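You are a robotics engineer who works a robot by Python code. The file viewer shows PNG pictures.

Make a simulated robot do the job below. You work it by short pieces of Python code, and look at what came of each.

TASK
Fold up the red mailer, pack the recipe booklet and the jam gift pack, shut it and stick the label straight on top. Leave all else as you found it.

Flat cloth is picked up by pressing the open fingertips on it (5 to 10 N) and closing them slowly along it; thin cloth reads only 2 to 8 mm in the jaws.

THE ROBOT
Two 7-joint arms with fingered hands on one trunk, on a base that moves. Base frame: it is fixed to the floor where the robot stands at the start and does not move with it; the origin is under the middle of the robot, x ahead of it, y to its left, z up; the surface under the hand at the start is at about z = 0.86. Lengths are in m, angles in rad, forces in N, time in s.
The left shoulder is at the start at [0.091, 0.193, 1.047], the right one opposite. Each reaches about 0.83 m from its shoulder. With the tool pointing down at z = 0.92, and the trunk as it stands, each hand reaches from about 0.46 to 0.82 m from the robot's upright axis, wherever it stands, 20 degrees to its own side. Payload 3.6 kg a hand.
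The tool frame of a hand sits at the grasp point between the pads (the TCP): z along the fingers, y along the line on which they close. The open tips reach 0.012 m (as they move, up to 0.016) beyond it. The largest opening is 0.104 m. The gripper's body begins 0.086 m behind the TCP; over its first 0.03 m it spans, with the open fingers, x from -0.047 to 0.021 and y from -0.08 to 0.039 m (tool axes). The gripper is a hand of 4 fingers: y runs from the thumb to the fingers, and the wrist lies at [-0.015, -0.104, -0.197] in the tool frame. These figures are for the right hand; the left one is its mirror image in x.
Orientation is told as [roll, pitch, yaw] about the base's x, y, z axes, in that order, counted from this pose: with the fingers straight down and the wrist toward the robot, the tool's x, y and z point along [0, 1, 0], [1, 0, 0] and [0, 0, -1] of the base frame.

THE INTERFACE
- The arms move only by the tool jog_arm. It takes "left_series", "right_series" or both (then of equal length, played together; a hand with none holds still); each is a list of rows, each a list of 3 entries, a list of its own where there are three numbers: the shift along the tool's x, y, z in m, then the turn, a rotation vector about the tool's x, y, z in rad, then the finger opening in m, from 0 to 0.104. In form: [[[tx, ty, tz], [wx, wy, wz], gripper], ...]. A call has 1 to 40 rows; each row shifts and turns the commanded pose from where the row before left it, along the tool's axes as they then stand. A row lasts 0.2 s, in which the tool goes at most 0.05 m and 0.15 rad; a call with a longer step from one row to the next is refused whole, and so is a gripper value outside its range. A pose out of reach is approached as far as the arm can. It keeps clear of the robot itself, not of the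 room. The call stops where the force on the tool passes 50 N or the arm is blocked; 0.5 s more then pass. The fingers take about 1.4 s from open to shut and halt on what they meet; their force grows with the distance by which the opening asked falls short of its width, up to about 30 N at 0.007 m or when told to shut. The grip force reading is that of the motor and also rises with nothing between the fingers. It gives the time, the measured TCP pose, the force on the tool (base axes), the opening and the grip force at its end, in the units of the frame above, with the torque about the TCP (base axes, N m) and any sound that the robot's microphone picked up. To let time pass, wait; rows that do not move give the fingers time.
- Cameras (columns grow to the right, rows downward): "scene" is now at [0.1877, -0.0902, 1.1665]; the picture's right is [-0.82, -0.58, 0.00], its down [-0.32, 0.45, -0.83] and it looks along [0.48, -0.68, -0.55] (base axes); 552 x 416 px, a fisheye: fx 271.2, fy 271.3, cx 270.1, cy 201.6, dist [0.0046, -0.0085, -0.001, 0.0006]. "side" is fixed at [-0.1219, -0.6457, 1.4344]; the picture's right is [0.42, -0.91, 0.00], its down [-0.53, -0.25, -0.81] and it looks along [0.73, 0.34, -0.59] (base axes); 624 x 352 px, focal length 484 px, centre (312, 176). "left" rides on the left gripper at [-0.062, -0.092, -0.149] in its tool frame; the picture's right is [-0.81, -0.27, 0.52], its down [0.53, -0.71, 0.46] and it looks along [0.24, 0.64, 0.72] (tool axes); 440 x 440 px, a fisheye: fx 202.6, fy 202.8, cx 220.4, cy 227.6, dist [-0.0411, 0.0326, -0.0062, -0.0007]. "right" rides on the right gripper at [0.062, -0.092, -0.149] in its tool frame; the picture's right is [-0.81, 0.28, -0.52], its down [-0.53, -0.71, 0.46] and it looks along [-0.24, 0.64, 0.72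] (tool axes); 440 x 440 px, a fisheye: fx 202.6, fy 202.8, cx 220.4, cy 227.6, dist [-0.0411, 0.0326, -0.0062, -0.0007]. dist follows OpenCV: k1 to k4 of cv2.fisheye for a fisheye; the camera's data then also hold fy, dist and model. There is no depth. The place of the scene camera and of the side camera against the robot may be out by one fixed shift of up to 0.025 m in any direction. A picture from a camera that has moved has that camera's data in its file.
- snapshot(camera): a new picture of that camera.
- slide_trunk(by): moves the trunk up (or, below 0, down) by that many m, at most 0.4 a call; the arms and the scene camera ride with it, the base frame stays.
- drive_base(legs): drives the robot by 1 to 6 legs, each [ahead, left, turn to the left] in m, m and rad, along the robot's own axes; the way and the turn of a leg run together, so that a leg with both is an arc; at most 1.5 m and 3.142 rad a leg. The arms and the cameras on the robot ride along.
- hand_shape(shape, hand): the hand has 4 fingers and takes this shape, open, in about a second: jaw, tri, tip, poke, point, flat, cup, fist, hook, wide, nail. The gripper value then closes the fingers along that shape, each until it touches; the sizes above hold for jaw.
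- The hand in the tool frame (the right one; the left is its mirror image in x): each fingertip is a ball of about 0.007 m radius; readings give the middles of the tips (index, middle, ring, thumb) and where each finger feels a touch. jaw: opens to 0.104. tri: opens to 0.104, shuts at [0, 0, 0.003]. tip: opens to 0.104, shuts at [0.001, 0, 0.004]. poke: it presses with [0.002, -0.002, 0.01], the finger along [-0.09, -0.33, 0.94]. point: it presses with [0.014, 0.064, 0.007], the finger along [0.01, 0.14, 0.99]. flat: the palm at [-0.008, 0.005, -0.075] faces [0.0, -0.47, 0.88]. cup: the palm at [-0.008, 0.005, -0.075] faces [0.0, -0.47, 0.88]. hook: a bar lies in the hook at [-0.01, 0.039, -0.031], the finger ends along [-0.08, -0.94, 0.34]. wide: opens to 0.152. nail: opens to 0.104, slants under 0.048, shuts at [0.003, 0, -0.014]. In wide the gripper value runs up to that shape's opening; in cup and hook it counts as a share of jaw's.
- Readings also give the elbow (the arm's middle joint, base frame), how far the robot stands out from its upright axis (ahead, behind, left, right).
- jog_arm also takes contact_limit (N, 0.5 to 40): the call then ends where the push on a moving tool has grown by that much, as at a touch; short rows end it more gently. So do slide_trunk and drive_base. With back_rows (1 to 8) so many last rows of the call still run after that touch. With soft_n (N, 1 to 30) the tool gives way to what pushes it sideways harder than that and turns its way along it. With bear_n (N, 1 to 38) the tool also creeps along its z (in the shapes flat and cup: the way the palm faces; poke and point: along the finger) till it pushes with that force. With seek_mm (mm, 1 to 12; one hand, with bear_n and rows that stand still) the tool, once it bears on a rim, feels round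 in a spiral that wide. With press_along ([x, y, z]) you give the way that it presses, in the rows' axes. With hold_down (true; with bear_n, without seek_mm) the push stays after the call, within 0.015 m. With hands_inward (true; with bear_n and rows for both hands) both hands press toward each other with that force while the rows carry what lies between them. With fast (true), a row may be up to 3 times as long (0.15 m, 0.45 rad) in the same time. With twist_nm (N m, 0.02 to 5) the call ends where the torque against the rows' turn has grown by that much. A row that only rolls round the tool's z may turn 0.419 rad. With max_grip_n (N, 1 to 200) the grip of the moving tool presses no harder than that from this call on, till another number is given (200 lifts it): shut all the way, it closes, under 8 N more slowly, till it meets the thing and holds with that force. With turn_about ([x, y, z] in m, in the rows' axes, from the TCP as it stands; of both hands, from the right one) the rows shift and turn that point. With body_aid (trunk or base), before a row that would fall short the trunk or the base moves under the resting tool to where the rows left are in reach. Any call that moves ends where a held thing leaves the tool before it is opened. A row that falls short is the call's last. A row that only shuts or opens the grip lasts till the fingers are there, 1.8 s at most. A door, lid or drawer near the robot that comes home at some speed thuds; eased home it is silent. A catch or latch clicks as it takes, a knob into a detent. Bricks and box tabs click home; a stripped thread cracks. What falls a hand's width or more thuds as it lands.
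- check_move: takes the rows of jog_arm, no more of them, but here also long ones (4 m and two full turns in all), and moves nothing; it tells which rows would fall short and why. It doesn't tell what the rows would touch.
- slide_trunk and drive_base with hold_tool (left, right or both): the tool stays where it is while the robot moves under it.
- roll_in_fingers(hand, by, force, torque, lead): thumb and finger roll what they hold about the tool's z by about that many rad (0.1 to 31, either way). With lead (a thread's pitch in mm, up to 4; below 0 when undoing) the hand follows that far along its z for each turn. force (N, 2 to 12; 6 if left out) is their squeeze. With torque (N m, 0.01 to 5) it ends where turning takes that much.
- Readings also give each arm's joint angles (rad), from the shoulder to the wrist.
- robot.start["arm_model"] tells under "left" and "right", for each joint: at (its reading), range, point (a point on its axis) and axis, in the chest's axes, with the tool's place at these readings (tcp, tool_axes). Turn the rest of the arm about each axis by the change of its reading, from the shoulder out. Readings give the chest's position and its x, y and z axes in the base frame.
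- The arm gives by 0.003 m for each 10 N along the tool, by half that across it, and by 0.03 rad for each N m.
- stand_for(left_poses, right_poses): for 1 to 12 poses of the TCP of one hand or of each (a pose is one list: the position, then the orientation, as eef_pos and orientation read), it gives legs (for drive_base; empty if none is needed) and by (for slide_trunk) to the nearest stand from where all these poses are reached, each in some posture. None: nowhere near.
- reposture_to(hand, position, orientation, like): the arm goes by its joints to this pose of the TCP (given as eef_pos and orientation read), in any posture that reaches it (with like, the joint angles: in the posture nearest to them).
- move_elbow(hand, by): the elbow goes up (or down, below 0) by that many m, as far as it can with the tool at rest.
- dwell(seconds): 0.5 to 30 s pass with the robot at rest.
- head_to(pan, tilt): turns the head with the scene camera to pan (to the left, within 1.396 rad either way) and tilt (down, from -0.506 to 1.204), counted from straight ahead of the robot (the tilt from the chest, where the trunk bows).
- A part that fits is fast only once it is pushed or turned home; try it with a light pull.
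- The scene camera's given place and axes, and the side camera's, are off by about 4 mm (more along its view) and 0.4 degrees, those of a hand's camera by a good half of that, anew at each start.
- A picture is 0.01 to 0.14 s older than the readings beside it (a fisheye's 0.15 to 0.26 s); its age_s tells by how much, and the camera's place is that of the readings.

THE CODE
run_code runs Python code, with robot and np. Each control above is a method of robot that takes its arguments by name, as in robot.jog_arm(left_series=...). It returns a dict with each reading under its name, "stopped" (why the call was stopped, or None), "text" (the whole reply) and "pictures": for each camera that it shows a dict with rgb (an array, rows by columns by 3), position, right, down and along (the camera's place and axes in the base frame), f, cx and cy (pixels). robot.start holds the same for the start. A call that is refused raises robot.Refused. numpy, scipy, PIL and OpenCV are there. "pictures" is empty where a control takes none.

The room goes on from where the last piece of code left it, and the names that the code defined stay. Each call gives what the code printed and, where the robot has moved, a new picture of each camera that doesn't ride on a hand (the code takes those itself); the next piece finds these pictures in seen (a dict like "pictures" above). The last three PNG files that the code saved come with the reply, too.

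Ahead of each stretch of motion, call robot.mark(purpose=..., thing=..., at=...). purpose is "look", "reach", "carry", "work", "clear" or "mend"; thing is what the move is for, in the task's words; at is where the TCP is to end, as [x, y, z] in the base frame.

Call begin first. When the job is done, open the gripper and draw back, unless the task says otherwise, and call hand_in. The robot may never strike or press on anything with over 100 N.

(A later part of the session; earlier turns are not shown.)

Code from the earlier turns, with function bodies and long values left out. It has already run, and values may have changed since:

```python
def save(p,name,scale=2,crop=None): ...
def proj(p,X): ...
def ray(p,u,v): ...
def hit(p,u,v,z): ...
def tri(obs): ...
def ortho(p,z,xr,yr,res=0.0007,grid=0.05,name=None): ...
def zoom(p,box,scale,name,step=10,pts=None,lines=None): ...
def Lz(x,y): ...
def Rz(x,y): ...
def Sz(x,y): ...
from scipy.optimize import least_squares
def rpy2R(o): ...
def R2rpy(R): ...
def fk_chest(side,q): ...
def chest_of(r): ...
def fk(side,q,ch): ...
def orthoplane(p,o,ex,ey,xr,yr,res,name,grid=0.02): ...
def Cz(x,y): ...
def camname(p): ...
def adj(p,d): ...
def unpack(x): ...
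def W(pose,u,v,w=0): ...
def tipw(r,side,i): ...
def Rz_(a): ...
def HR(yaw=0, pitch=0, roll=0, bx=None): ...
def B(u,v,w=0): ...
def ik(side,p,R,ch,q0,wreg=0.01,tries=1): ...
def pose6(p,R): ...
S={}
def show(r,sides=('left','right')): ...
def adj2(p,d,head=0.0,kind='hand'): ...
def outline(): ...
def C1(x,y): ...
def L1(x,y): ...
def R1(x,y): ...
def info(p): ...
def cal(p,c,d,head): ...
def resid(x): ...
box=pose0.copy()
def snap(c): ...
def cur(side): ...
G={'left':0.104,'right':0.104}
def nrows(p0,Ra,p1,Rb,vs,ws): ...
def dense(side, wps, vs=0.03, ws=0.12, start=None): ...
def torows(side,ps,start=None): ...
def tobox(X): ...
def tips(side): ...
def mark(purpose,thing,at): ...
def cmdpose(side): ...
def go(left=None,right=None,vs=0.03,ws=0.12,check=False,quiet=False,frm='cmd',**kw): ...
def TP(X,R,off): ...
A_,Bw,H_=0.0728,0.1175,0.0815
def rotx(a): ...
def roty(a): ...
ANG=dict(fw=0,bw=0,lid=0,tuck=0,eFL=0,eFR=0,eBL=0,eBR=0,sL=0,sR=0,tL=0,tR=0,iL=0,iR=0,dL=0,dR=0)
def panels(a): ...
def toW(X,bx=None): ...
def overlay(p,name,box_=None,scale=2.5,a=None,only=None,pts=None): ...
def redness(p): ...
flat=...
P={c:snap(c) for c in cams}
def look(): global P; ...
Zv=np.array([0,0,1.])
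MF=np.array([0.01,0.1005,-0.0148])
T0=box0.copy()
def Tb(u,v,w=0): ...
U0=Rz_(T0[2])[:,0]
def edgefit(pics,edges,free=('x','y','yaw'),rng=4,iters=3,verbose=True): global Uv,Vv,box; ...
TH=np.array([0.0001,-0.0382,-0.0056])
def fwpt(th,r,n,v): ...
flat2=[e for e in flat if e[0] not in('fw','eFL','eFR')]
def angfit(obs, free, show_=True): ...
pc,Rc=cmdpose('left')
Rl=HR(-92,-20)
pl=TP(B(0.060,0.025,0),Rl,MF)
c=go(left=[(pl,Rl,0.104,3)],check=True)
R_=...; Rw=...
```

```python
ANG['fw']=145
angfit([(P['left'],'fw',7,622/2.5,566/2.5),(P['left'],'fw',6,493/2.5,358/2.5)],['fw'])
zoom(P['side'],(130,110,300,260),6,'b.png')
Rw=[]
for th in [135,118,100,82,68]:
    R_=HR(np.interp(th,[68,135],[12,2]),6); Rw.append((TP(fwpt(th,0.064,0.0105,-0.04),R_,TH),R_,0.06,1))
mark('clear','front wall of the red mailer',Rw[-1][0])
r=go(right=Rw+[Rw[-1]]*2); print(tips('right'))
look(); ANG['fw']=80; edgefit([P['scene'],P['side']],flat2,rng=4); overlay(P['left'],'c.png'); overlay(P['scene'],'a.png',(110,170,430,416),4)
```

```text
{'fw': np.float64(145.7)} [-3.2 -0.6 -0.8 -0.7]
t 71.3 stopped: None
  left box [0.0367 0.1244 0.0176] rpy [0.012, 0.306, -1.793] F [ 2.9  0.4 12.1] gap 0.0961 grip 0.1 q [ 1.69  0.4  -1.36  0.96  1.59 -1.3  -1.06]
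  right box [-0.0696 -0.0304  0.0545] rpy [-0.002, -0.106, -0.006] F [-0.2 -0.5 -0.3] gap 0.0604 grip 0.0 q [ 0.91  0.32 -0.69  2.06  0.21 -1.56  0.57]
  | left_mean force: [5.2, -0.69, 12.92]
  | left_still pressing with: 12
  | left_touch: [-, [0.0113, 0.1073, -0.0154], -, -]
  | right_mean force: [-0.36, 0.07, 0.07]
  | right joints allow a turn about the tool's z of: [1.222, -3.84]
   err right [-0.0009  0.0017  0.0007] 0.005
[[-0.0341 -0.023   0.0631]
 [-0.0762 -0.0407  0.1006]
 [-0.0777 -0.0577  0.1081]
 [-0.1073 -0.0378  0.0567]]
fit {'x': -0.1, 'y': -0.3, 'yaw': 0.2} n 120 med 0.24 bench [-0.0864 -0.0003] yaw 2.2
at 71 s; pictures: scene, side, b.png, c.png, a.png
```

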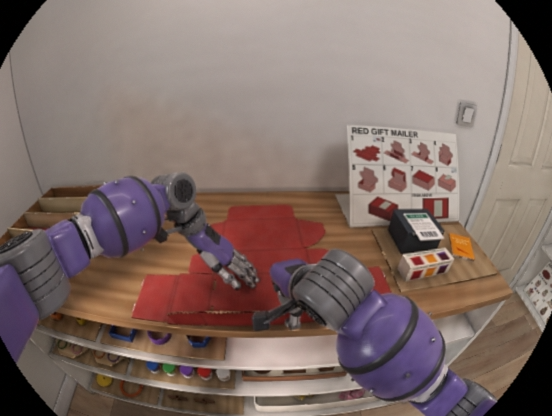

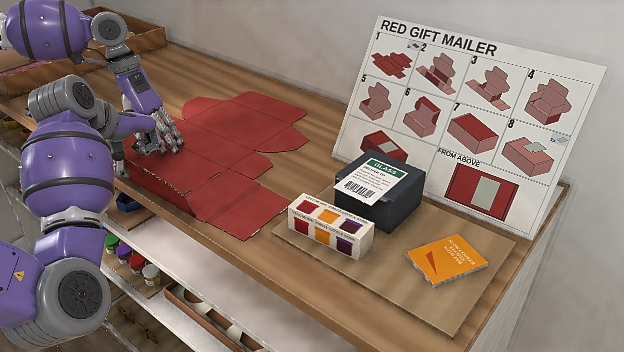

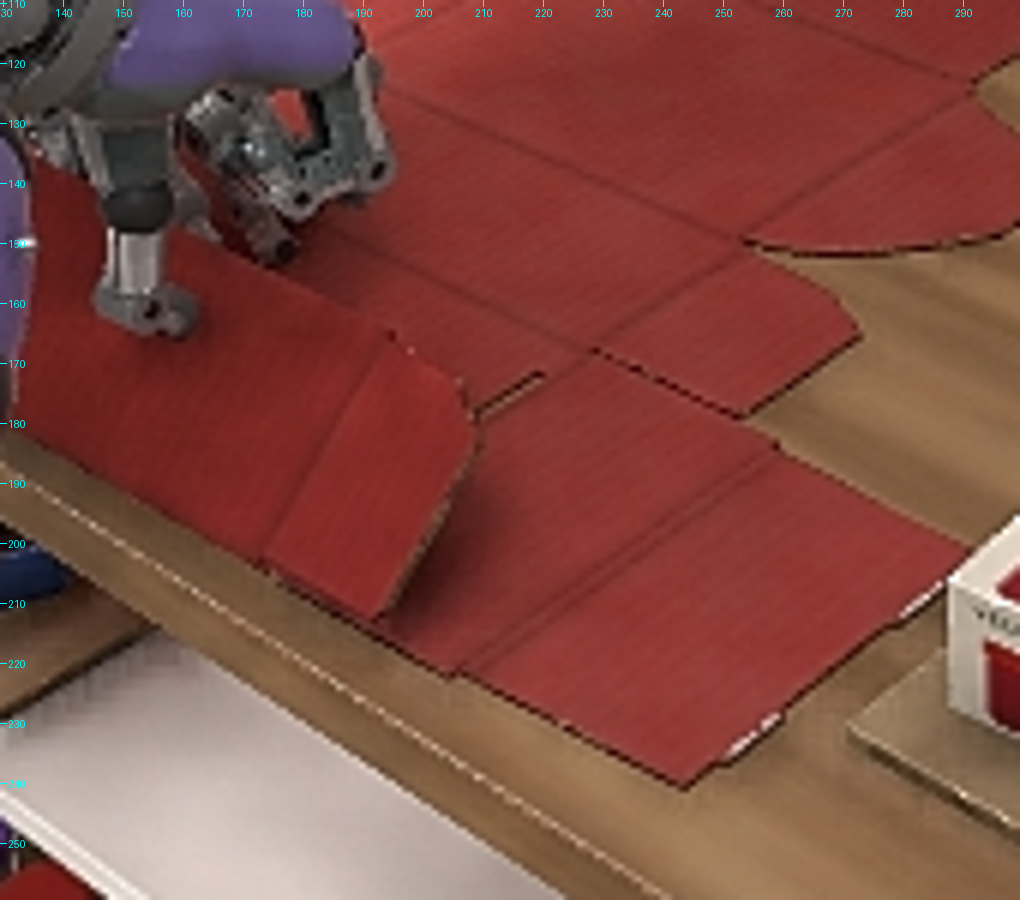

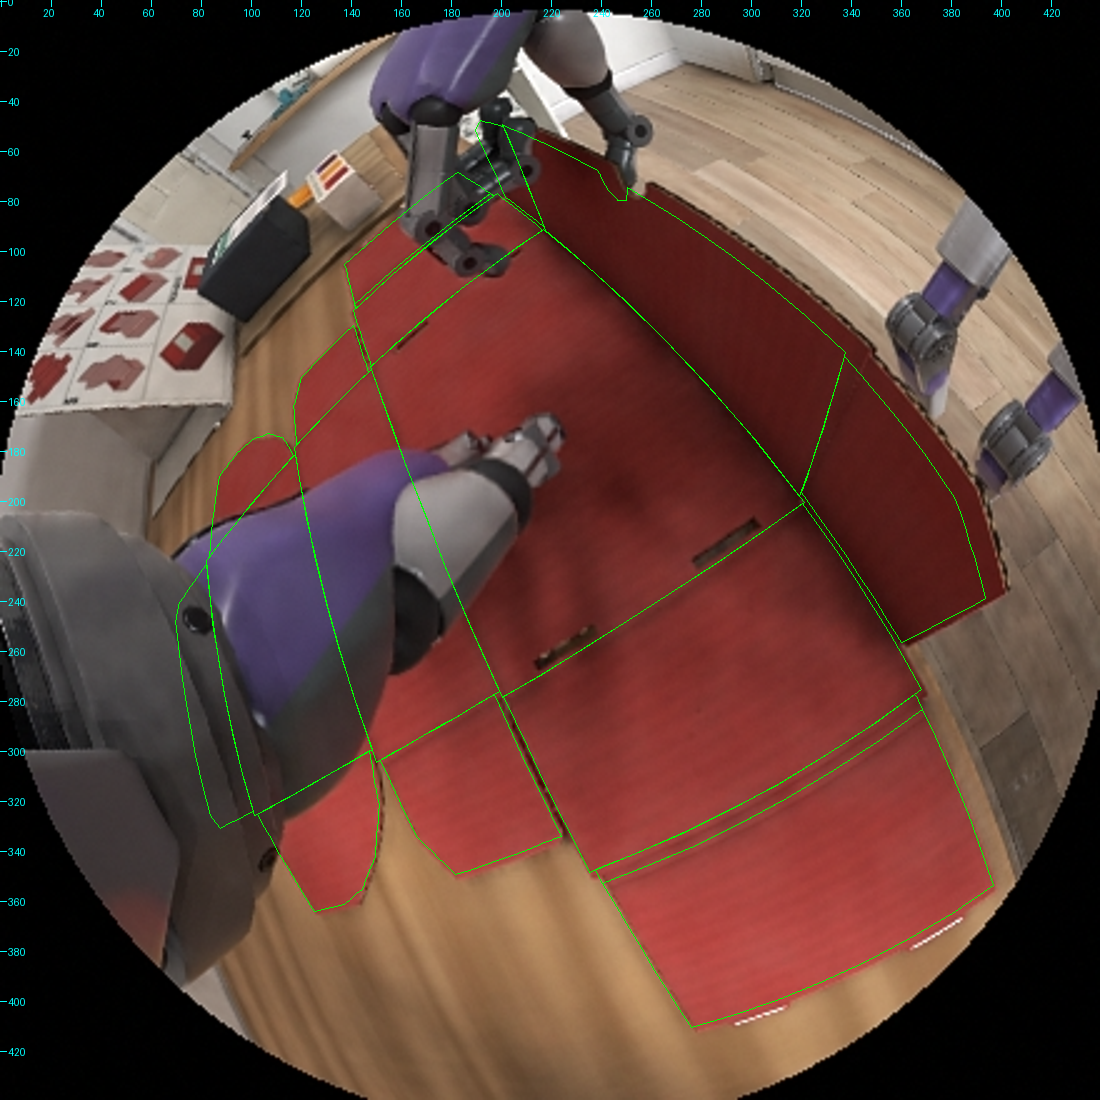

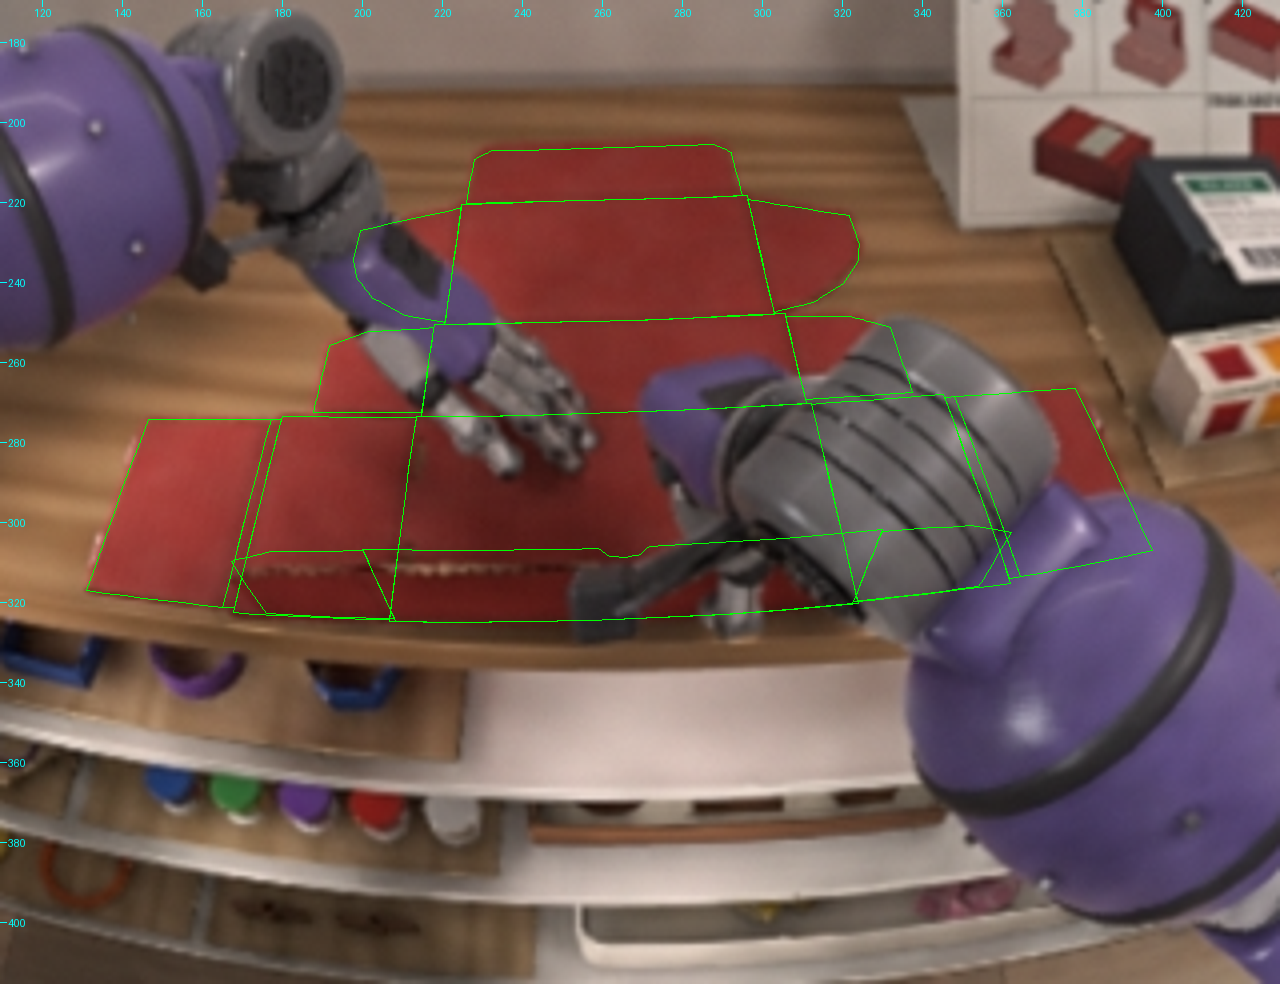

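```python
ANG['fw']=74
angfit([(P['left'],'fw',7,873/2.5,347/2.5),(P['left'],'fw',6,650/2.5,183/2.5)],['fw'])
for uv in [(10,289),(73,241),(118,205)]: print('tray',(Rz_(-T0[2])@(hit(P['scene'],*uv,0.861)-Tb(0,0))).round(3))
b90=np.array([*Tb(-0.097,0.0)[:2],T0[2]+np.pi/2,T0[3]])
def Bx(b,u,v,w=0): return W(b,u,v,w)
chn=chest_of(S['r']); print('shoulders',[(Rz_(-T0[2])@(fk(s,S['r'][s+'_joint angles'],chn)[2][1]-Tb(0,0))).round(3) for s in('left','right')])
LI=np.array([-0.0109,0.0917,-0.0182])
def bwpt(b,th,r,n,v):
    t=np.radians(th); return Bx(b,A_+r*np.cos(t)+n*np.sin(t),v,r*np.sin(t)-n*np.cos(t))
seq=[(TP(Bx(b90,0.2,0.21,0.04),HR(-135,28,0,b90),MF),HR(-135,28,0,b90)),(TP(Bx(b90,0.2,0.21,-0.03),HR(-135,28,0,b90),MF),HR(-135,28,0,b90)),(TP(Bx(b90,0.135,0.10,-0.03),HR(-135,28,0,b90),MF),HR(-135,28,0,b90))]
for th in [20,50,90,120,143]:
    R_=HR(-135,np.interp(th,[0,15,60],[28,28,5]),0,b90); seq.append((TP(bwpt(b90,th,0.062,0.009,0.08),R_,LI),R_))
q=np.array(S['r']['left_joint angles'])
for p,R_ in seq:
    q,e,er,m,pts=ik('left',p,R_,chn,q); print(q.round(2),round(e,4),round(m,2),'elbow',(Rz_(-T0[2])@(pts[3]-Tb(0,0))).round(2),'wrist',(Rz_(-T0[2])@(pts[5]-Tb(0,0))).round(2))
pc,Rc=cmdpose('left')
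go(left=[(pc+Zv*0.04,Rc,0.104)]+[(p,R_,0.104) for p,R_ in seq],vs=0.2,ws=0.6,check=True)
```

```text
{'fw': np.float64(72.9)} [-1.5 -3.  -0.1 -1.6]
tray [-0.162  0.736 -0.002]
tray [ 0.081  0.61  -0.002]
tray [ 0.298  0.536 -0.002]
shoulders [array([-0.591,  0.196,  0.351]), array([-0.594, -0.189,  0.351])]
[ 0.94  1.67 -1.71  2.18  1.06  0.52 -0.24] 0.0 0.33 elbow [-0.59  0.51  0.35] wrist [-0.49  0.39  0.1 ]
[ 0.75  1.46 -1.61  1.95  1.06  0.61 -0.28] 0.0 0.56 elbow [-0.57  0.5   0.29] wrist [-0.49  0.39  0.03]
[ 0.86  1.23 -1.41  1.88  1.25  0.28 -0.36] 0.0 0.63 elbow [-0.53  0.48  0.23] wrist [-0.38  0.33  0.03]
[ 1.    1.28 -1.36  1.94  1.26  0.08 -0.26] 0.0 0.57 elbow [-0.52  0.49  0.26] wrist [-0.34  0.33  0.09]
[ 1.09  1.31 -1.19  2.15  0.97 -0.48  0.19] 0.0 0.36 elbow [-0.51  0.49  0.27] wrist [-0.32  0.3   0.18]
[ 1.19  1.2  -1.15  2.24  0.94 -0.77  0.32] 0.0 0.28 elbow [-0.48  0.48  0.26] wrist [-0.31  0.25  0.22]
[ 1.18  1.09 -1.15  2.25  0.84 -0.85  0.41] 0.0 0.27 elbow [-0.46  0.46  0.24] wrist [-0.31  0.22  0.22]
[ 1.16  1.02 -1.16  2.23  0.76 -0.89  0.45] 0.0 0.29 elbow [-0.45  0.45  0.22] wrist [-0.31  0.2   0.21]
10 rows: every row is in reach
left
at 71 s; pictures: scene, side
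```

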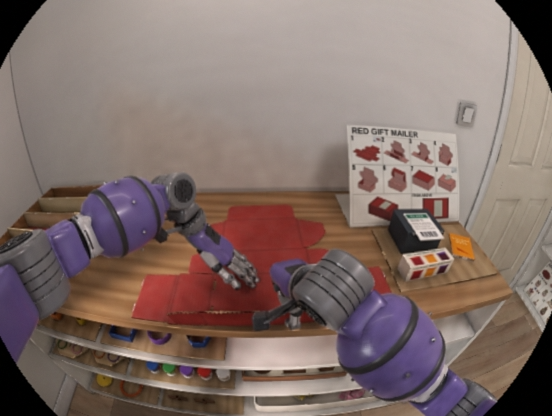

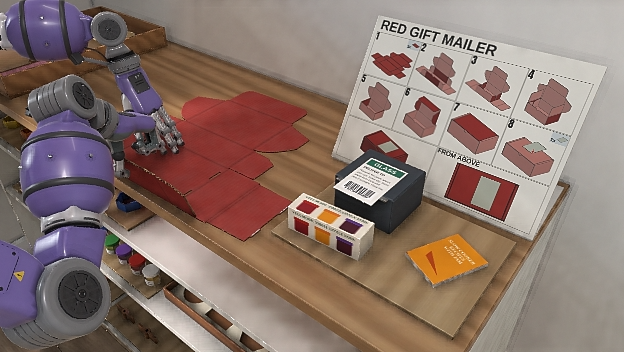

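```python
Rp=HR(0,17); pp=fwpt(73,0.066,0.001,-0.032)
mark('reach','front wall of the red mailer',pp)
r=robot.hand_shape(shape='jaw',hand='right'); S['r']=r; G['right']=0.104
pc,Rc=cmdpose('left'); Rl=HR(-135,28,0,b90)
plw=TP(Bx(b90,0.2,0.21,0.075),Rl,MF)
Lw=[(pc+Zv*0.04,Rc,0.104,2),(plw+Zv*0.02+U0*0.06,HR(-135,15,0,b90),0.104,9),(plw,Rl,0.104,3)]
Rw=[(pp,Rp,0.07,3),(pp,Rp,0.03,4)]
r=go(left=Lw,right=Rw); print(tips('right'))
look(); edgefit([P['scene'],P['side']],flat2,rng=4); overlay(P['right'],'b.png')
```

```text
t 75.7 stopped: None
  left box [-0.2771  0.2594  0.0146] rpy [0.007, -0.486, -1.027] F [-0.7 -0.6 -0.4] gap 0.0961 grip 0.0 q [ 0.86  1.77 -1.6   2.29  1.08  0.5  -0.24]
  right box [-0.0928 -0.0313  0.0626] rpy [0.0, -0.293, -0.214] F [-0.2 -0.6 -0.2] gap 0.0309 grip 0.0 q [ 0.77  0.31 -0.78  2.22 -0.18 -1.57  0.77]
  | left joints allow a turn about the tool's z of: [2.967, -0.698]
  | right joints allow a turn about the tool's z of: [1.222, -4.538]
   err left [-0.0014 -0.0023 -0.0002] 0.011
   err right [ 0.0002  0.0007 -0.0002] 0.006
[[-0.0706 -0.0252  0.0652]
 [-0.0705 -0.0424  0.0646]
 [-0.0712 -0.0579  0.0682]
 [-0.1144 -0.031   0.0535]]
fit {'x': -3.5, 'y': 11.4, 'yaw': 10.2} n 155 med 0.34 bench [-0.0926  0.0099] yaw 8.0
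at 76 s; pictures: scene, side, b.png
```

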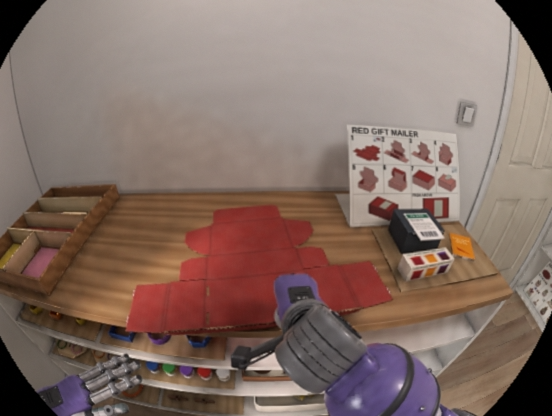

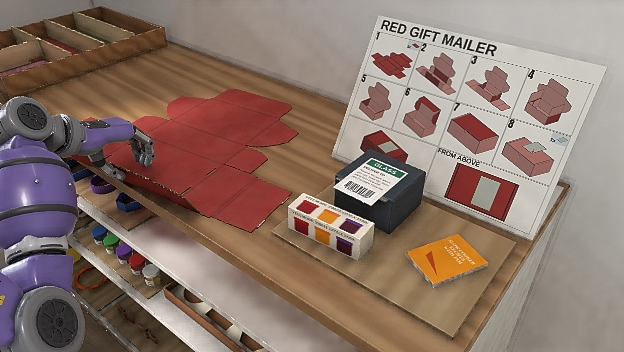

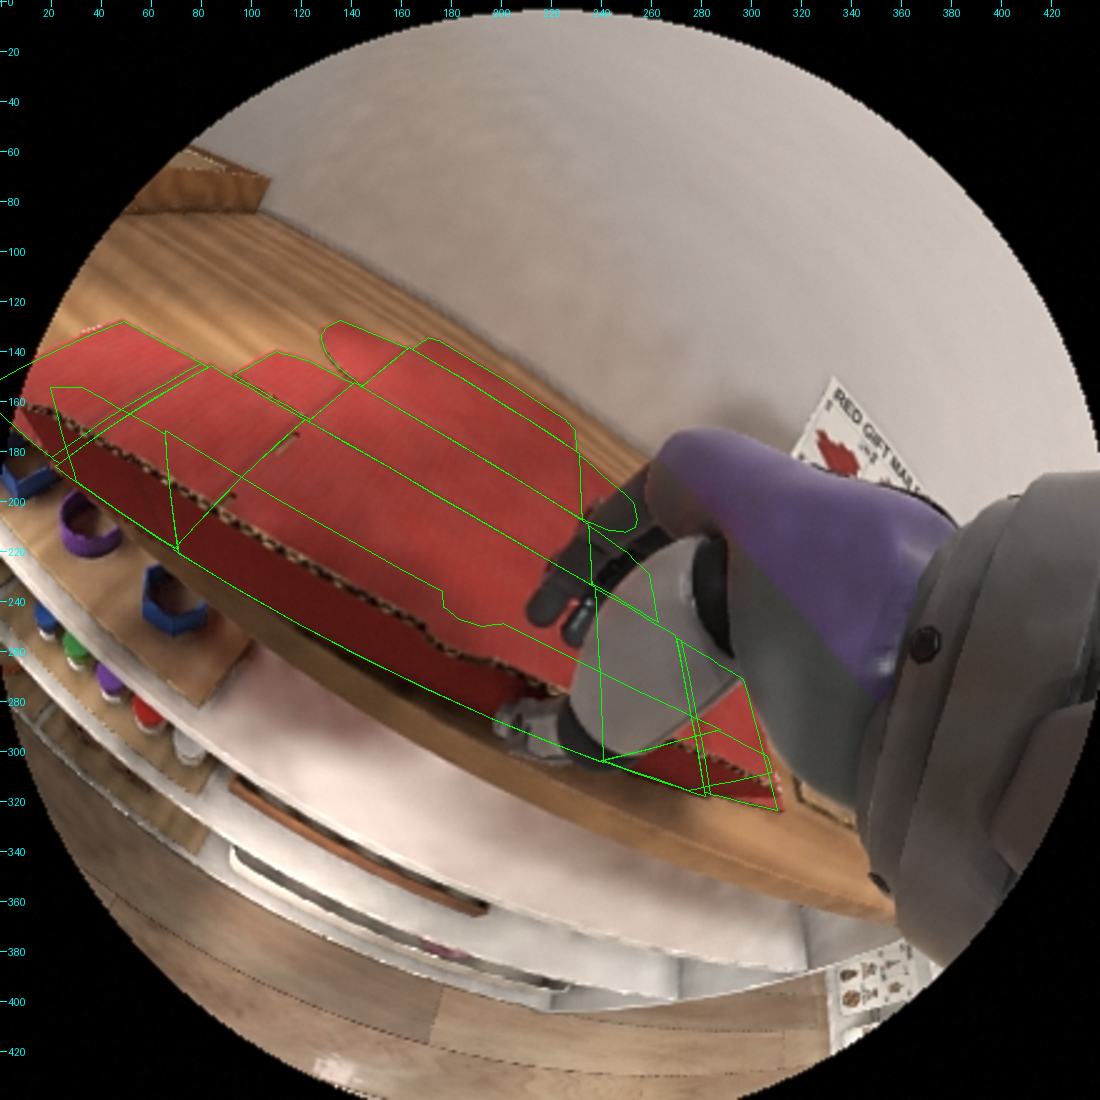

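```python
for a in [60,66,73]:
    pass
ANG['fw']=66
overlay(P['side'],'a.png',(100,110,300,250),6,only=['fw','eFR','eFL','base','sR'])
overlay(P['scene'],'b.png',(110,250,430,360),4,only=['fw','eFR','eFL','base','sR'])
overlay(P['right'],'c.png',(0,130,330,340),4,only=['fw','eFR','eFL','base','sR'])
print(tips('right'))
```

```text
[[-0.0681 -0.0289  0.0652]
 [-0.0698 -0.046   0.0646]
 [-0.072  -0.0613  0.0682]
 [-0.1123 -0.0302  0.0535]]
at 76 s; pictures: a.png, b.png, c.png
```

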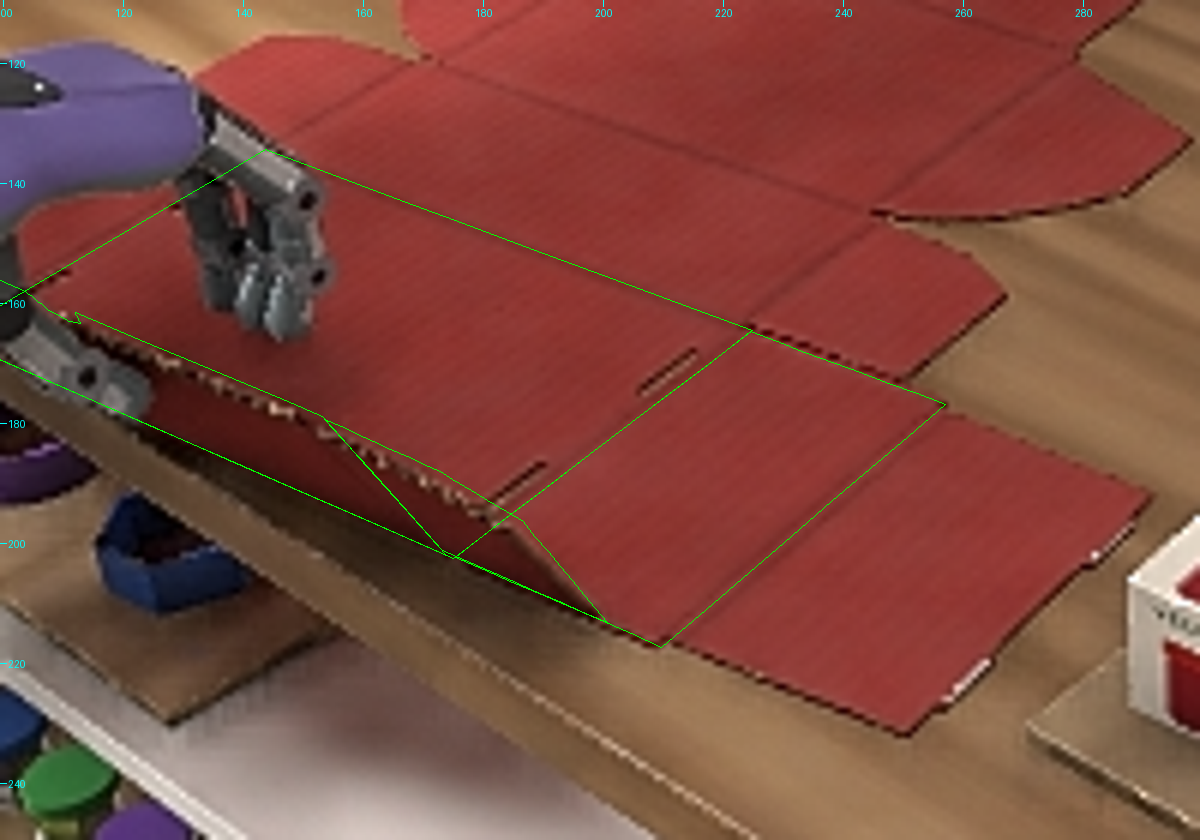

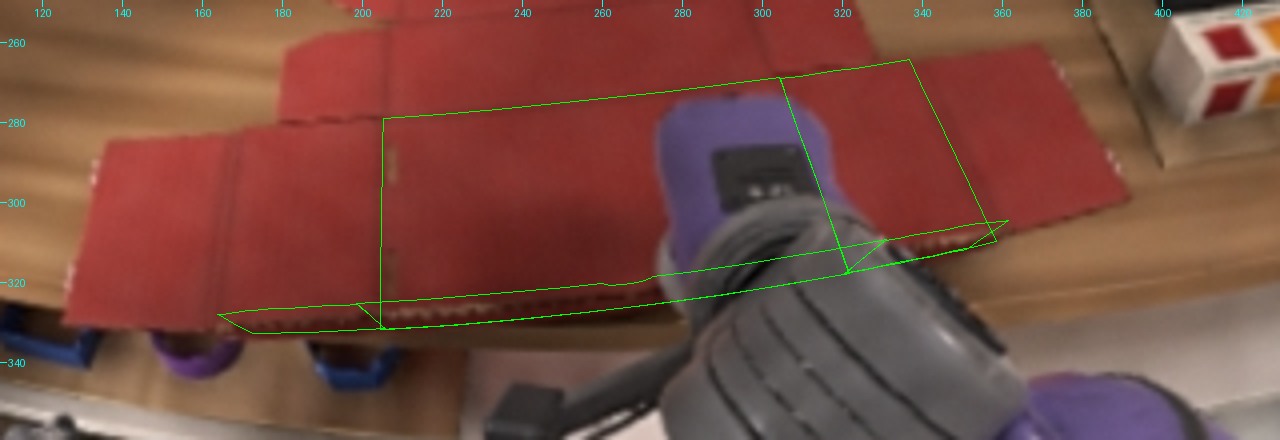

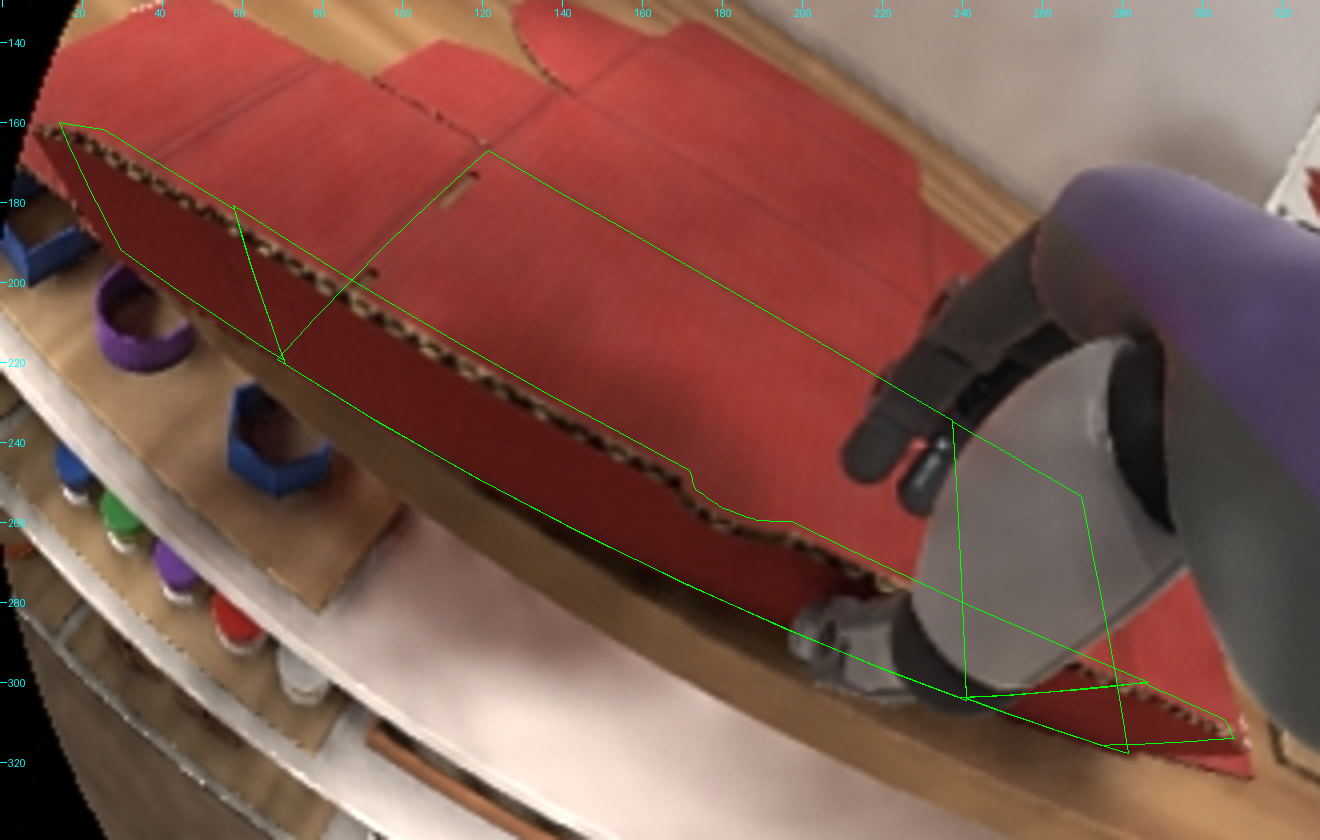

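```python
Pold=P
r=robot.dwell(seconds=4); S['r']=r
look()
ANG['fw']=63
overlay(P['right'],'c.png',(0,130,330,340),4,only=['fw','eFR','eFL','base','sR'])
overlay(Pold['right'],'b.png',(0,130,330,340),4,only=['fw','eFR','eFL','base','sR'])
print(r['time_s'])
```

```text
79.7
at 80 s; pictures: scene, side, c.png, b.png
```

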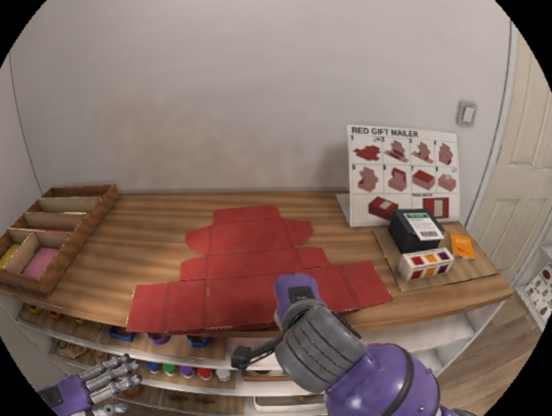

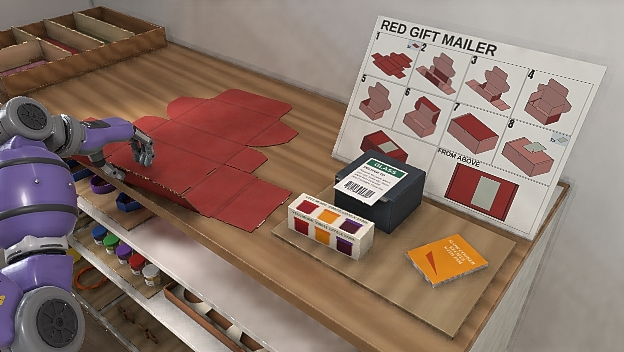

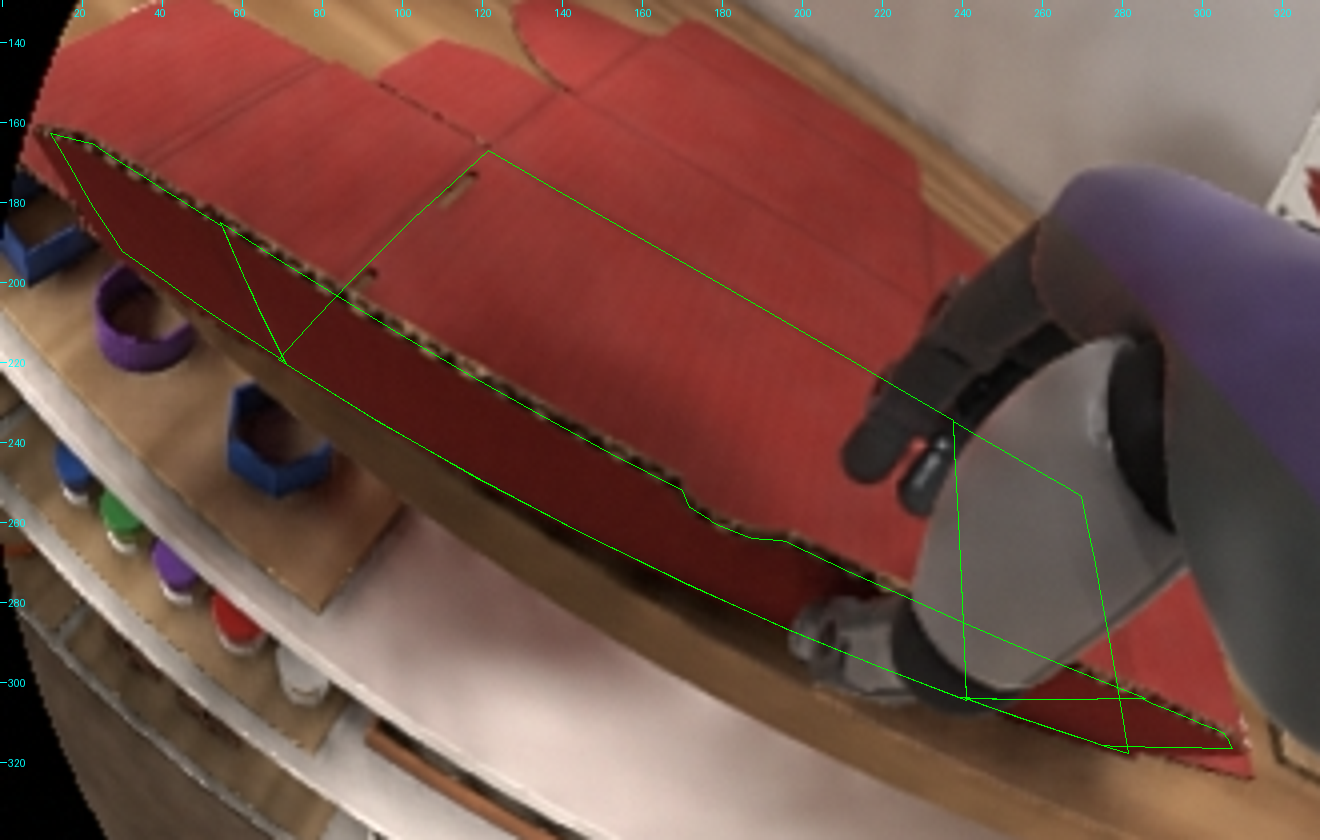

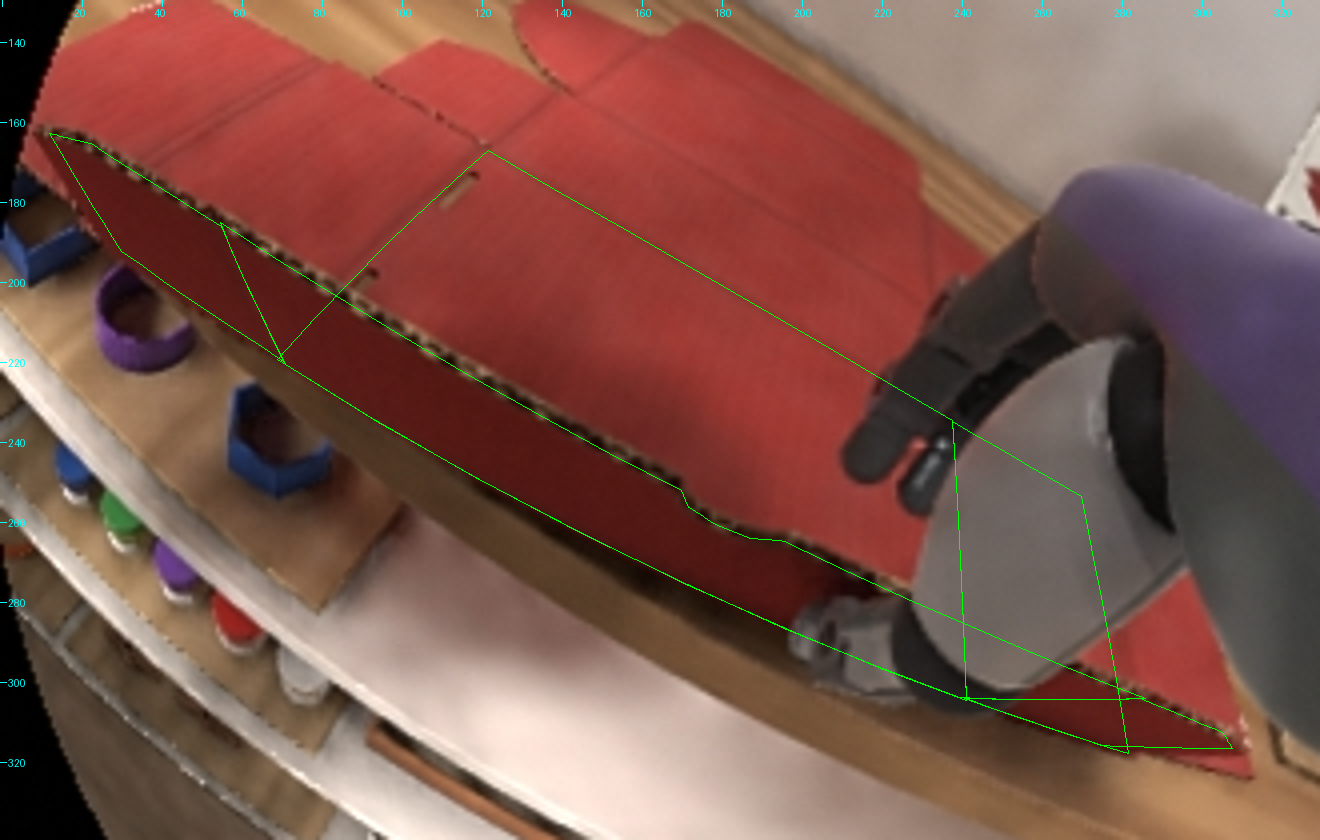

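```python
Rp=HR(0,22); pp=fwpt(63,0.065,0.001,-0.034)
mark('reach','front wall of the red mailer',pp)
r=go(right=[(pp,Rp,0.012,2),(pp,Rp,0.0,3)],max_grip_n=18); print(tips('right'))
look(); edgefit([P['scene'],P['side']],flat2,rng=4)
pc,Rc=cmdpose('right')
def carry(pc,Rc,b0,b1,n,lift=0.0):
    loc=Rz_(-b0[2])@(pc-Bx(b0,0,0)); Rl_=Rz_(-b0[2])@Rc; out=[]
    for i in range(1,n+1):
        t=i/n; s=t*t*(3-2*t)*0.5+t*0.5; b=b0+(b1-b0)*s
        out.append((Bx(b,0,0)+Rz_(b[2])@loc+Zv*lift*min(1,i/2,(n-i)/2),Rz_(b[2])@Rl_,None,1))
    return out
Rw=carry(pc,Rc,box,b90,16,0.003)
c=go(right=Rw,check=True)
if 'every row' in c['text'] and r['right_grip_force']>5:
    mark('carry','red mailer',Rw[-1][0])
    r=go(right=Rw); box=b90.copy(); Uv=Rz_(box[2])[:,0]; Vv=Rz_(box[2])[:,1]
    look(); overlay(P['scene'],'a.png',(60,170,430,416),3.5); overlay(P['side'],'b.png',(0,40,330,300),3.5)
```

```text
t 82.1 stopped: None
  left box [-0.2443  0.2753  0.0145] rpy [0.007, -0.485, -1.027] F [-0.1 -0.1 -0.9] gap 0.0961 grip 0.0 q [ 0.86  1.77 -1.59  2.29  1.08  0.49 -0.24]
  right box [-0.1033 -0.0333  0.0574] rpy [-0.003, -0.386, -0.105] F [ 0.3 -0.9  0.3] gap 0.0 grip 18.1 q [ 0.7   0.42 -0.81  2.28 -0.2  -1.4   0.79]
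  | left_mean force: [0.01, -0.04, 0.27]
  | right_mean force: [0.24, -0.05, 0.36]
  | right_touch: [[0.0101, -0.0008, 0.0044], [-0.0107, -0.0012, 0.0029], [-0.0272, -0.0023, -0.0004], [0.0008, -0.0029, 0.0018]]
  | right joints allow a turn about the tool's z of: [1.571, -5.411]
   err right [-0.0001  0.0007 -0.0001] 0.004
[[-0.0993 -0.0233  0.0549]
 [-0.0978 -0.0438  0.0562]
 [-0.1001 -0.0603  0.059 ]
 [-0.1104 -0.0324  0.0515]]
fit {'x': -1.5, 'y': 1.0, 'yaw': -0.2} n 169 med 0.3 bench [-0.0943  0.0105] yaw 7.9
16 rows: every row is in reach
right 
t 85.7 stopped: None
  left box [-0.2433  0.2743  0.0145] rpy [0.007, -0.485, -1.027] F [-0.9 -0.7 -0.1] gap 0.0961 grip 0.1 q [ 0.86  1.77 -1.59  2.29  1.08  0.49 -0.24]
  right box [ 0.0189 -0.1166  0.0583] rpy [0.004, -0.389, 1.32] F [-0.7 -0.1  2.9] gap 0.0 grip 18.4 q [ 1.48  0.44 -0.88  0.8   1.97 -1.39 -1.49]
  | right_touch: [[0.0077, 0.0017, 0.0043], [-0.0094, -0.0021, 0.0047], -, [0.0013, -0.0025, 0.0018]]
  | right joints allow a turn about the tool's z of: [3.84, -0.175]
   err right [ 0.0025 -0.0011  0.001 ] 0.006
at 86 s; pictures: scene, side, a.png, b.png
```

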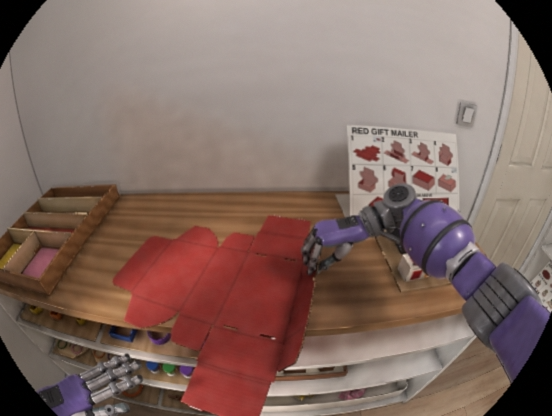

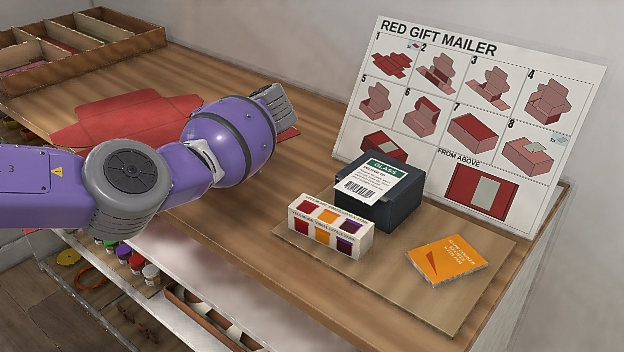

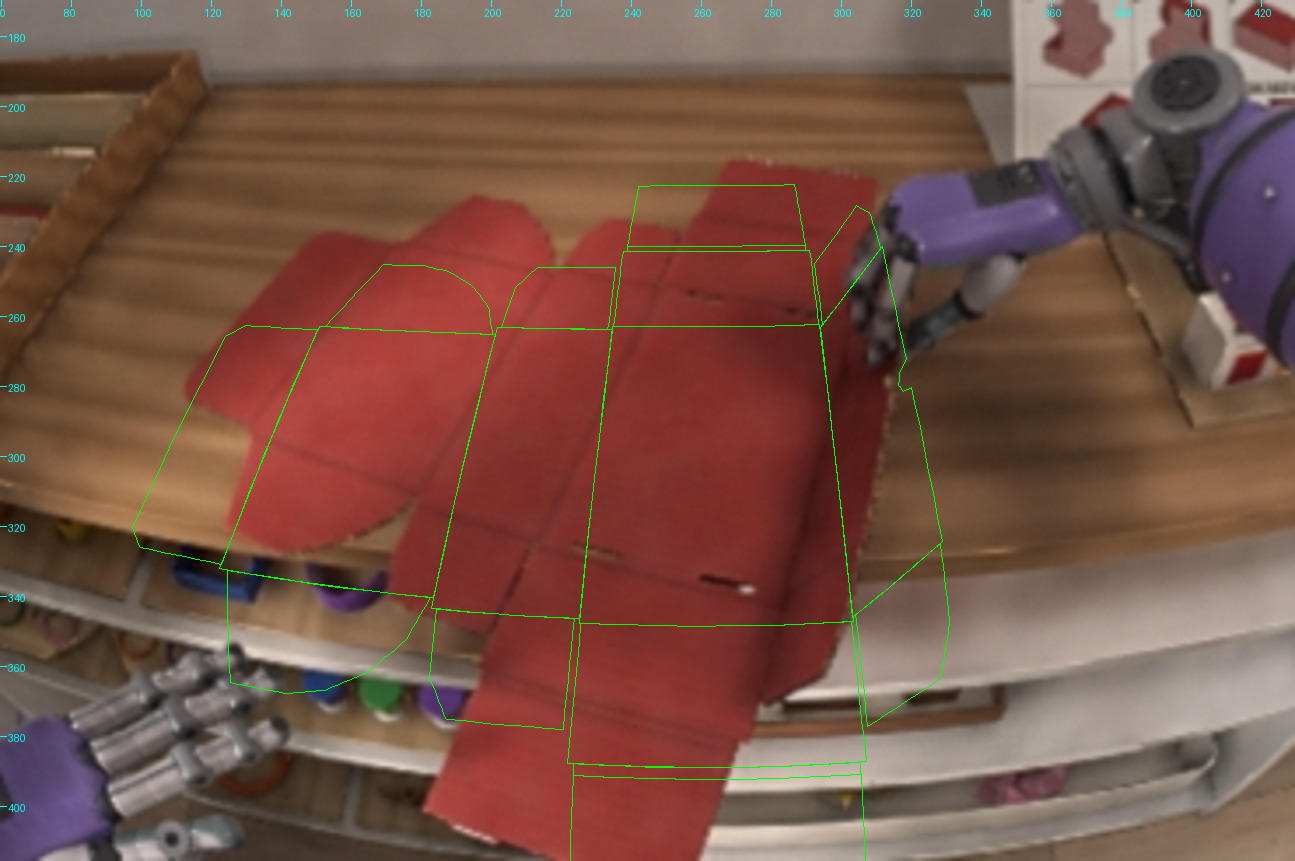

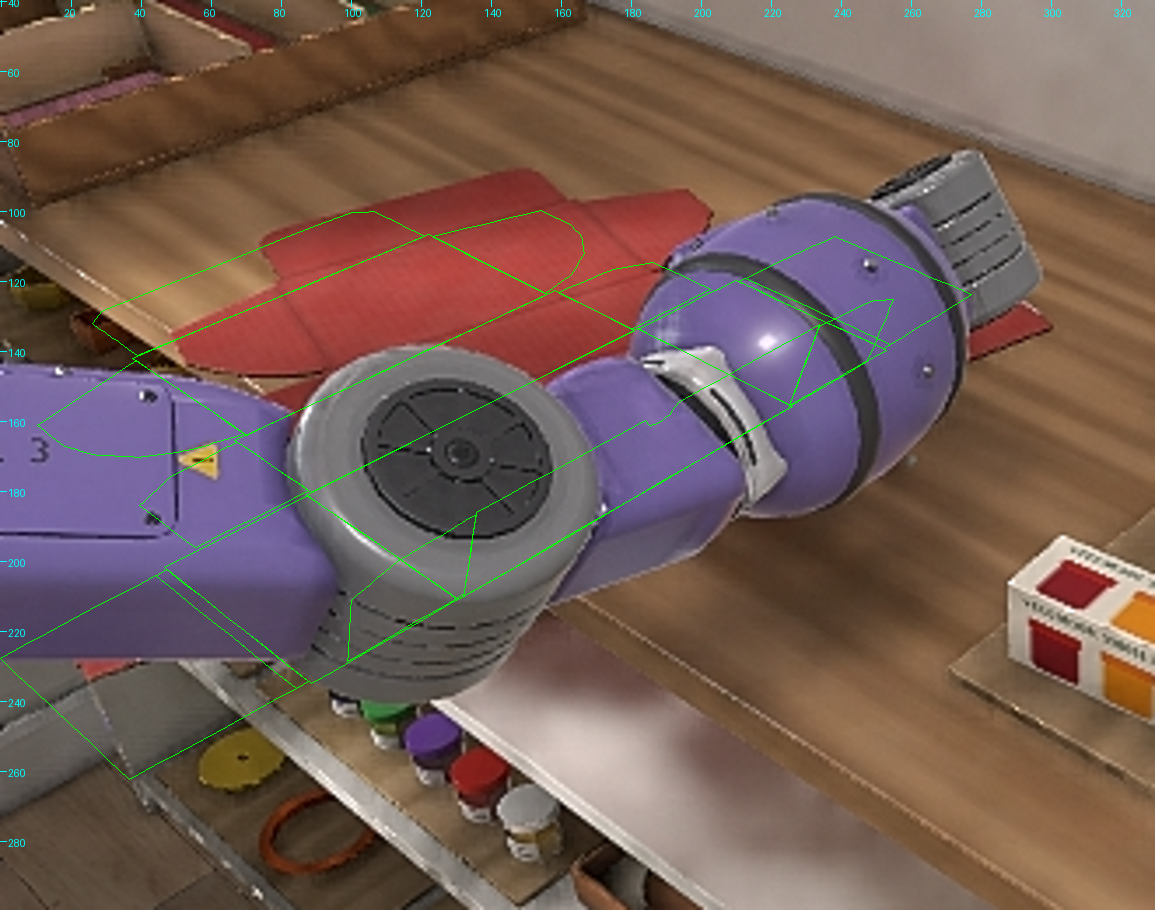

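```python
def ptfit(obs,free=('x','y','yaw')):
    global box,Uv,Vv
    def apply(x):
        b=box.copy(); a=dict(ANG)
        for k,v in zip(free,x):
            if k in('x','y','yaw'): b[('x','y','yaw').index(k)]+=v*(0.001 if k!='yaw' else 0.01)
            else: a[k]+=v
        return b,a
    def f(x):
        b,a=apply(x); pn=panels(a)
        return np.concatenate([proj(p,toW(pn[k][i],b))-[u,v] for p,k,i,u,v in obs]+[x*0.003])
    s=least_squares(f,np.zeros(len(free)),loss='soft_l1'); box,a=apply(s.x); ANG.update(a); Uv=Rz_(box[2])[:,0]; Vv=Rz_(box[2])[:,1]
    print({k:round(float(ANG[k]),1) for k in free if k in ANG},'res',s.fun[:-len(free)].round(1),'bench',(Rz_(-T0[2])@(B(0,0)-Tb(0,0)))[:2].round(4),'yaw',round(np.degrees(box[2]-T0[2]),1))
def px(c,x,y,org,sc): return (org[0]+x/sc-0.5,org[1]+y/sc-0.5)
o=(60,170); sc=3.5
ptfit([(P['scene'],'iR',1,*px(0,878,178,o,sc)),(P['scene'],'iR',2,*px(0,729,158,o,sc)),(P['scene'],'dL',5,*px(0,226,522,o,sc)),(P['scene'],'base',2,*px(0,530,543,o,sc))])
far=[('iR',0),('iR',1),('iR',2),('eBR',1),('dR',4),('dR',5),('dL',5),('dL',4),('dL',2),('tuck',2),('tuck',0),('tuck',4),('sL',0),('sL',2)]
edgefit([P['scene'],P['side']],far,rng=4)
overlay(P['scene'],'a.png',(60,170,430,416),3.5); print(tips('right'), R2rpy(Rz_(-box[2])@cur('right')[1]))
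b90=np.array([*Tb(-0.103,0.0)[:2],T0[2]+np.radians(88),T0[3]])
pc,Rc=cmdpose('right'); Rw=carry(pc,Rc,box,b90,6,0.003); c=go(right=Rw,check=True)
```

```text
{} res [-0.   1.  -0.2  0.6 -0.9  0.   1.  -1. ] bench [-0.0661  0.0028] yaw 74.6
fit {'x': -1.4, 'y': -0.9, 'yaw': 0.8} n 166 med 0.28 bench [-0.0672  0.0016] yaw 75.0
[[-0.0926 -0.0257  0.0563]
 [-0.0923 -0.0428  0.0566]
 [-0.0915 -0.0606  0.0588]
 [-0.1049 -0.0338  0.0527]] [ 0.004      -0.389       0.25839286]
6 rows: every row is in reach
right
at 86 s; pictures: scene, side, a.png
```

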